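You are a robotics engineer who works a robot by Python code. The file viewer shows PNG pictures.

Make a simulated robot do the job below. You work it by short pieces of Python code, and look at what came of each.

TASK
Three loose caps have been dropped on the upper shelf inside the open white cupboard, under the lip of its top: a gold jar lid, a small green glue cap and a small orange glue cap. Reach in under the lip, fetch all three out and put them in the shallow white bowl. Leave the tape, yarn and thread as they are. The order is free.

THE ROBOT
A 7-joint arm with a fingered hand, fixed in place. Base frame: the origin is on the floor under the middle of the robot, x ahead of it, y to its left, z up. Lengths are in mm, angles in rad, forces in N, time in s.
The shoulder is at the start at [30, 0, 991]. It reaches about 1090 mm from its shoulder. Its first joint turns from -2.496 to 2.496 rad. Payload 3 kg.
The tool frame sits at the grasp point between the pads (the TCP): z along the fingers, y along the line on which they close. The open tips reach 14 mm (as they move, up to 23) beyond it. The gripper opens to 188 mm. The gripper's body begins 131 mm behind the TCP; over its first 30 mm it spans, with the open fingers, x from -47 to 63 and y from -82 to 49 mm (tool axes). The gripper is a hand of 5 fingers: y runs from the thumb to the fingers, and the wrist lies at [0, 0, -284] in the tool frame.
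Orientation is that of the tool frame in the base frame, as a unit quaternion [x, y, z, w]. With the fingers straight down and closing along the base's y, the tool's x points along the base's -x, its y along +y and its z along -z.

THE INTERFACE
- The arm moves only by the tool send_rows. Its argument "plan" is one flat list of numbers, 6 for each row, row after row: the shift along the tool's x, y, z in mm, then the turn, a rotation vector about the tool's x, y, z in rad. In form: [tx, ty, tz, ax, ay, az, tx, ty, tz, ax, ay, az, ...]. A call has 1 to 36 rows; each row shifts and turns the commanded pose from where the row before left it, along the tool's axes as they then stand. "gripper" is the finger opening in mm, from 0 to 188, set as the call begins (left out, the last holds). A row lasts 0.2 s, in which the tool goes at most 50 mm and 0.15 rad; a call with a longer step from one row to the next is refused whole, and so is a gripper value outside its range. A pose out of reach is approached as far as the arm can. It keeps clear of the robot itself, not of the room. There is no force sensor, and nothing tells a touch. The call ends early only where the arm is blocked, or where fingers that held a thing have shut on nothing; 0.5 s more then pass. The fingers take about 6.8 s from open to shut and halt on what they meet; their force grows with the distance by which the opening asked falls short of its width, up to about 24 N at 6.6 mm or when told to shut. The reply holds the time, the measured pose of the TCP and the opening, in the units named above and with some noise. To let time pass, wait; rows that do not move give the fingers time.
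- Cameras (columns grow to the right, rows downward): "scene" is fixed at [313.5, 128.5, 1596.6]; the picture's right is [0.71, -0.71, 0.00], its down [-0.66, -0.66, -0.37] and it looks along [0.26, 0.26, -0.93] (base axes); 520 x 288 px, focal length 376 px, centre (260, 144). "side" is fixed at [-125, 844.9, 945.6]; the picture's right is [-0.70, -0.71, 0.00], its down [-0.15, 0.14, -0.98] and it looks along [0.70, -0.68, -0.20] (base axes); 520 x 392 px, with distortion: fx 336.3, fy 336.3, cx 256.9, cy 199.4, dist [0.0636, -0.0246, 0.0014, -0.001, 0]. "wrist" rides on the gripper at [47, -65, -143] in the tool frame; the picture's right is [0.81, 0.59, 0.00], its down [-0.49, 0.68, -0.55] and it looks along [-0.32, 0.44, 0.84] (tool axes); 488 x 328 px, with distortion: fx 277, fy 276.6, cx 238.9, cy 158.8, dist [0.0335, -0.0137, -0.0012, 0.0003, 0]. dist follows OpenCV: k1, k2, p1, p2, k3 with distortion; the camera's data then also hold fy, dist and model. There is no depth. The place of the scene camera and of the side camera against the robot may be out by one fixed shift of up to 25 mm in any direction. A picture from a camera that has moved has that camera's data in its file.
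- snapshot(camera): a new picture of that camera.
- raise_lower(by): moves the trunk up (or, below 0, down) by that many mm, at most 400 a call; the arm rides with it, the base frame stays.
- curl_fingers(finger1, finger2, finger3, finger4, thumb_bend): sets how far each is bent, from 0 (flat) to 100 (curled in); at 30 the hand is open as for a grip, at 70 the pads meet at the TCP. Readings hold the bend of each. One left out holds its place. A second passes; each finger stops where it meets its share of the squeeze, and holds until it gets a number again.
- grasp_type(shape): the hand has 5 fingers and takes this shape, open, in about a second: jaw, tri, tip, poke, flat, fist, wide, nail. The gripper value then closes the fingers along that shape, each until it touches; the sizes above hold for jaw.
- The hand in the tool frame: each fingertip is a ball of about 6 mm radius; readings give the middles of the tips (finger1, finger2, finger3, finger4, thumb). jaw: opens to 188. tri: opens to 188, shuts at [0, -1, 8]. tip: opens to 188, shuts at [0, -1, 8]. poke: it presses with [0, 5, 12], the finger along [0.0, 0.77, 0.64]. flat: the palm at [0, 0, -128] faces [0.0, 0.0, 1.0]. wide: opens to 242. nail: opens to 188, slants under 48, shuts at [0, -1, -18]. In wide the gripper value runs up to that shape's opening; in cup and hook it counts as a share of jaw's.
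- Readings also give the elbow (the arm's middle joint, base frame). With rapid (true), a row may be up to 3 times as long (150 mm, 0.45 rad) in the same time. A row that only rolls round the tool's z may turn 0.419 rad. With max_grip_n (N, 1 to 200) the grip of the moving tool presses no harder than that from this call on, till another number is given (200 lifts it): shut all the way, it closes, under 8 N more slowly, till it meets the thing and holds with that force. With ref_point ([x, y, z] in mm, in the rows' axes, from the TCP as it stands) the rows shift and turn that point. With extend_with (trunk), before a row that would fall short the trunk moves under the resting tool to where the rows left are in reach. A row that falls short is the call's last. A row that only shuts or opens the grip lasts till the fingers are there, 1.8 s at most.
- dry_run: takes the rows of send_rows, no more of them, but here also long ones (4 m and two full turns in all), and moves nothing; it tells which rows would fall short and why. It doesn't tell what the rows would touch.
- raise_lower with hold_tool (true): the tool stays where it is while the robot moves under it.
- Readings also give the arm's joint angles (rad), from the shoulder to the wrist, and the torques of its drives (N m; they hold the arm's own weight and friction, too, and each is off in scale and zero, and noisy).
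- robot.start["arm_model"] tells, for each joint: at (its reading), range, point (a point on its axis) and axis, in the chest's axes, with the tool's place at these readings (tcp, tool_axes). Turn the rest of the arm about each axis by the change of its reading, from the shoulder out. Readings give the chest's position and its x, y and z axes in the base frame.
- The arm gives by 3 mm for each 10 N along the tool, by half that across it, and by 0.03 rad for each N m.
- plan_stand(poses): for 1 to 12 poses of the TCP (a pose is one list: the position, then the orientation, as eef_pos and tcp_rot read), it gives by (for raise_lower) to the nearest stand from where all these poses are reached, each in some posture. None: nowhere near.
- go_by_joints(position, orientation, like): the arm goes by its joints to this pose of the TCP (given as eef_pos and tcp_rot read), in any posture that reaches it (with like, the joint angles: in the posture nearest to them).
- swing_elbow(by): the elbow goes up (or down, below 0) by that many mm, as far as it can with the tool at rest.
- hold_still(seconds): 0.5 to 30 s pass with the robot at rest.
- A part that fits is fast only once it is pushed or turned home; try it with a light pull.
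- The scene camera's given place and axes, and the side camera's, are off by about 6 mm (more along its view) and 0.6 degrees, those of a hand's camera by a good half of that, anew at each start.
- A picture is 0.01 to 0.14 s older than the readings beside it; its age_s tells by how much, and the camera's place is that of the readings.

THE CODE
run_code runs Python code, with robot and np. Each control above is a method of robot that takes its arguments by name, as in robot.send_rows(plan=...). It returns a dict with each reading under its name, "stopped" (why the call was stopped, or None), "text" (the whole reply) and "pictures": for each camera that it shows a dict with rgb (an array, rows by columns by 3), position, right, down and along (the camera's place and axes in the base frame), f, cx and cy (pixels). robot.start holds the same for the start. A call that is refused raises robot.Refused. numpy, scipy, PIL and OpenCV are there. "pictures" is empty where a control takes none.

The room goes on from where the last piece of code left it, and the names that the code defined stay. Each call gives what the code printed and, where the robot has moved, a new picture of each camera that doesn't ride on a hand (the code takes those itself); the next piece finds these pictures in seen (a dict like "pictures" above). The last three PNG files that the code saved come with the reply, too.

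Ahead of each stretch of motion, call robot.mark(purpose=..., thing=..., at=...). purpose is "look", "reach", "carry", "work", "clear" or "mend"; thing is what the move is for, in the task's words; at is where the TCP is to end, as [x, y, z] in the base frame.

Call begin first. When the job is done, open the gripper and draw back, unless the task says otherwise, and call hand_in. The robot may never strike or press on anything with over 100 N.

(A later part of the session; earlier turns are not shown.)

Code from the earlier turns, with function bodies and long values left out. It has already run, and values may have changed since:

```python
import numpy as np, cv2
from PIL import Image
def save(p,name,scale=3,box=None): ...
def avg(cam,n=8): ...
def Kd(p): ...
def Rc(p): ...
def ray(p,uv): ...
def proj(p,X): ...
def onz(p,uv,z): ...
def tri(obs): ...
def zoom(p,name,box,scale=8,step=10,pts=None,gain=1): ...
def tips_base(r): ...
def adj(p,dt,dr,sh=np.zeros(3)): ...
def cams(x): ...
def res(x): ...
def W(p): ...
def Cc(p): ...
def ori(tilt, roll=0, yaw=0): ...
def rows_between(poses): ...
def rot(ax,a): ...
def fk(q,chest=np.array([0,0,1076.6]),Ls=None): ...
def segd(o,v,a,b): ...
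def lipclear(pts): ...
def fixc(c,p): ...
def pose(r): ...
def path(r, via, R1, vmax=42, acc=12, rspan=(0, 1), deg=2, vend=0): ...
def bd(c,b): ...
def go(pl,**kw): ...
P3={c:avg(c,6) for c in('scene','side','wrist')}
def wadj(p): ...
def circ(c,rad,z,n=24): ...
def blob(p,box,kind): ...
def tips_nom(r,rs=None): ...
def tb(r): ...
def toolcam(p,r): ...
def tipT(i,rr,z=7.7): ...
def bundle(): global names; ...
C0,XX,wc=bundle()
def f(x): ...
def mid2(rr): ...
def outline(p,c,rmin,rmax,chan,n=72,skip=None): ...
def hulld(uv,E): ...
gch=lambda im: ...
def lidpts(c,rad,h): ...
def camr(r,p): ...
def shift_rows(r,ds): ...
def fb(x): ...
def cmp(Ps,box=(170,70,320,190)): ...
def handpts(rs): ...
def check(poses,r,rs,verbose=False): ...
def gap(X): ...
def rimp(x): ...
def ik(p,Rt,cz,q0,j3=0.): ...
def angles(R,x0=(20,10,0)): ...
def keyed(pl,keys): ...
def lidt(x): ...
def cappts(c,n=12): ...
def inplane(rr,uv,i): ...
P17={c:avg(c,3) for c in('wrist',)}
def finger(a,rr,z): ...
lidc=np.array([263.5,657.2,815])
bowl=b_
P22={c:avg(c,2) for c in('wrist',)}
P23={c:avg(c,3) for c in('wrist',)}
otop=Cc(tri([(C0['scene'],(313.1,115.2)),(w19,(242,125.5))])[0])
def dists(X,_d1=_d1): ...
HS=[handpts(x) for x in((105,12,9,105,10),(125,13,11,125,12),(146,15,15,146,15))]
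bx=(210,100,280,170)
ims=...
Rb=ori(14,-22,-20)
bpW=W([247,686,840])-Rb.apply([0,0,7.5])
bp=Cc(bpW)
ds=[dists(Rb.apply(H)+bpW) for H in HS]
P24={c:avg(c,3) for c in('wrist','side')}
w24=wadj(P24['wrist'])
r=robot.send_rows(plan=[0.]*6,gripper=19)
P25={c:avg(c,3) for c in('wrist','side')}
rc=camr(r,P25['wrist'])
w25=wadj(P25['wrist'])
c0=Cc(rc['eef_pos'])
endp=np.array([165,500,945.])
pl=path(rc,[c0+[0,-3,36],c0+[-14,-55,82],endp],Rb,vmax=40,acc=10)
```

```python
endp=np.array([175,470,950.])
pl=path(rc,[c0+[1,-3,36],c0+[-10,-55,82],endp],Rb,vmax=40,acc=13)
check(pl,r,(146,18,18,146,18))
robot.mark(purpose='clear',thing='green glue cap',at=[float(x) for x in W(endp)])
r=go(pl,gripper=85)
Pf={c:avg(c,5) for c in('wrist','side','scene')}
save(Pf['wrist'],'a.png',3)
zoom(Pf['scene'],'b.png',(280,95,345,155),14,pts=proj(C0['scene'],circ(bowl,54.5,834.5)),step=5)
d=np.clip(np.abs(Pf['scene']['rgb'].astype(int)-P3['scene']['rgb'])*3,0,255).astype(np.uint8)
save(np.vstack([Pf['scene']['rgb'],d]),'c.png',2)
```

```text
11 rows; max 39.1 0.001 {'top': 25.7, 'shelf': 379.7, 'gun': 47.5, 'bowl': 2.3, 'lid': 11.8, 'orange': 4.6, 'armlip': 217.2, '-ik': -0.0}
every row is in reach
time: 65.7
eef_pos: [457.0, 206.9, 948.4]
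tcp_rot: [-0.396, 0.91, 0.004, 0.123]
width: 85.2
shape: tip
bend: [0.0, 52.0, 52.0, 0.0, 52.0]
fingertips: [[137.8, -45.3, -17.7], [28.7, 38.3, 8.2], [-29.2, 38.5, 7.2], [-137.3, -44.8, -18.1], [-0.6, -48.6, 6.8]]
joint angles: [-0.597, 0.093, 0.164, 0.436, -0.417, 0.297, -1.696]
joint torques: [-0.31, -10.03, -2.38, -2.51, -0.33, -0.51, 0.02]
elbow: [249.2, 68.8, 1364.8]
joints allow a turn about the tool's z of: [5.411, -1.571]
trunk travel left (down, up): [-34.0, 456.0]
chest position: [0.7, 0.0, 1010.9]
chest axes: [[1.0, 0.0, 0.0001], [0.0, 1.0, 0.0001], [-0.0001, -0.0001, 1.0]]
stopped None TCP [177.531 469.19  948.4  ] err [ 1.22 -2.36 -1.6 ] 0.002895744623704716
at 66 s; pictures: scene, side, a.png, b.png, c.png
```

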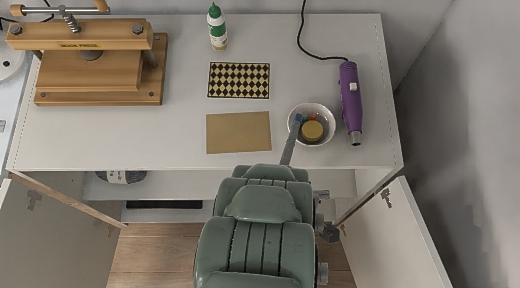

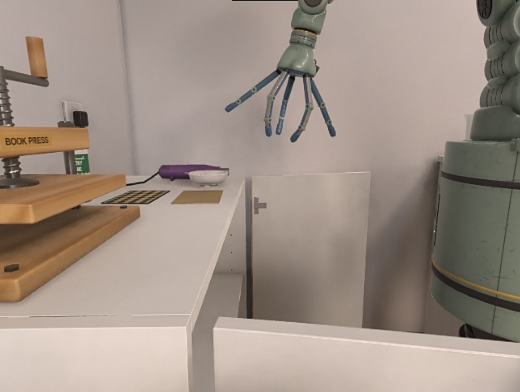

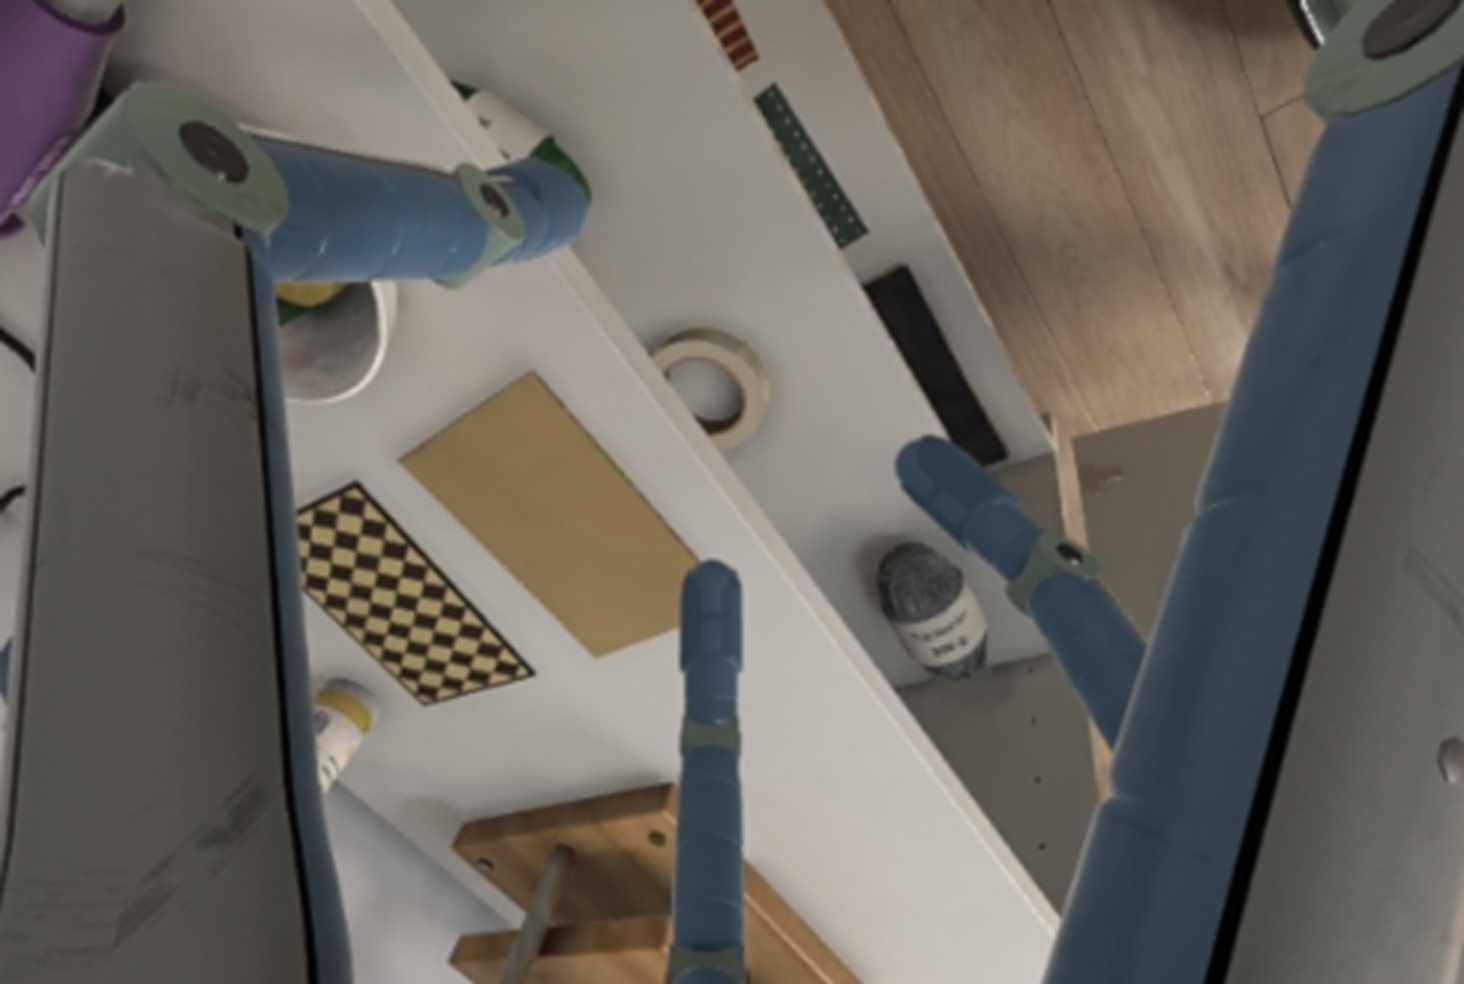

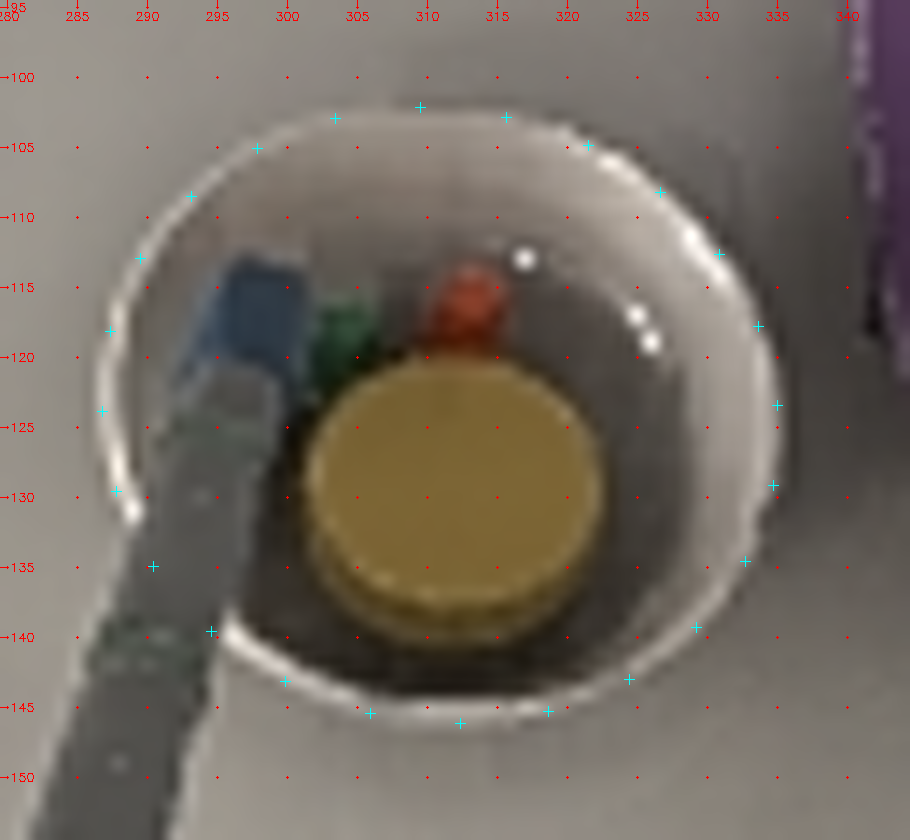

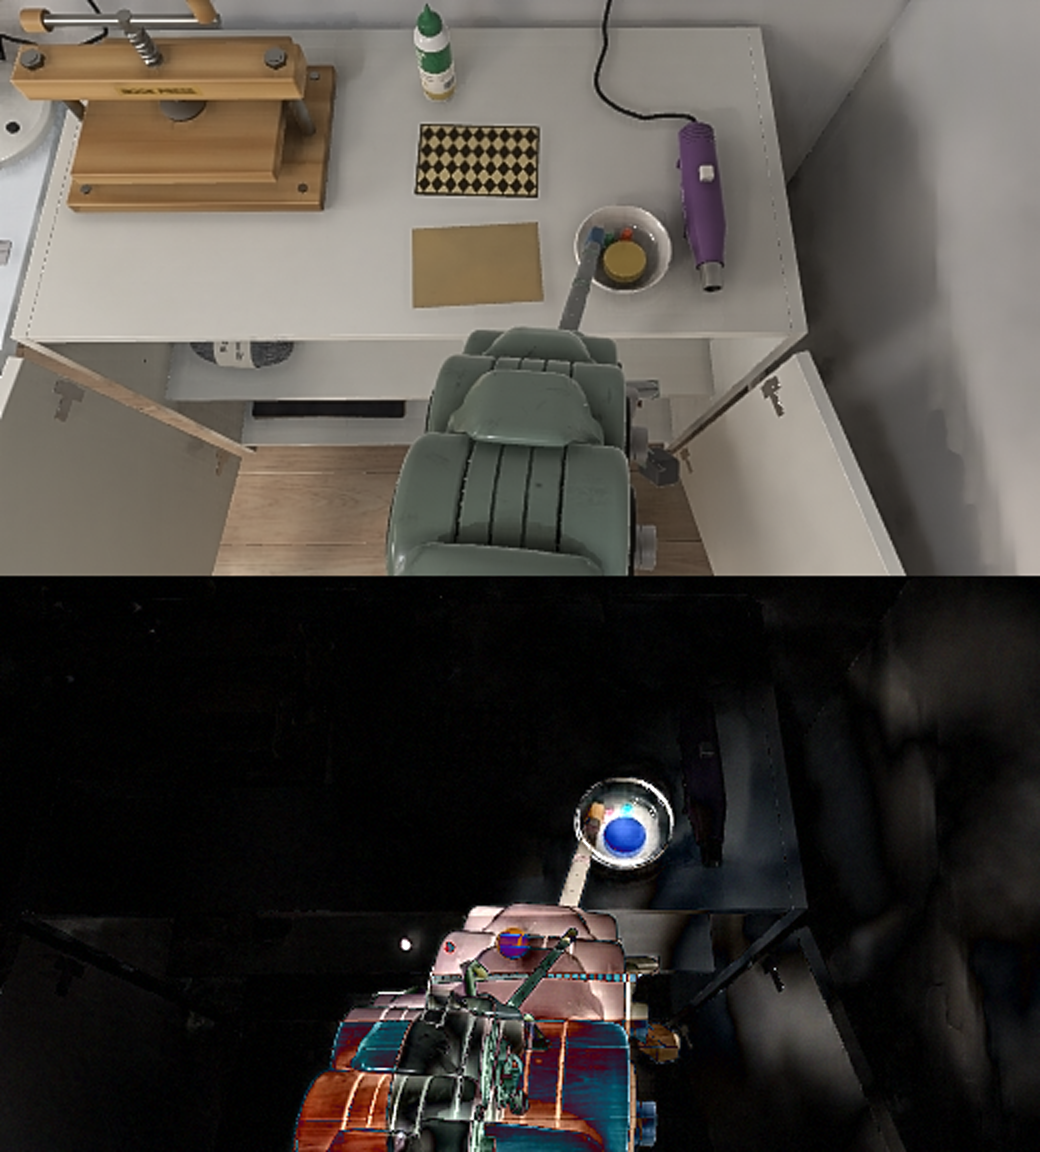

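Request:
hand_in()

```text
Handed in.
```

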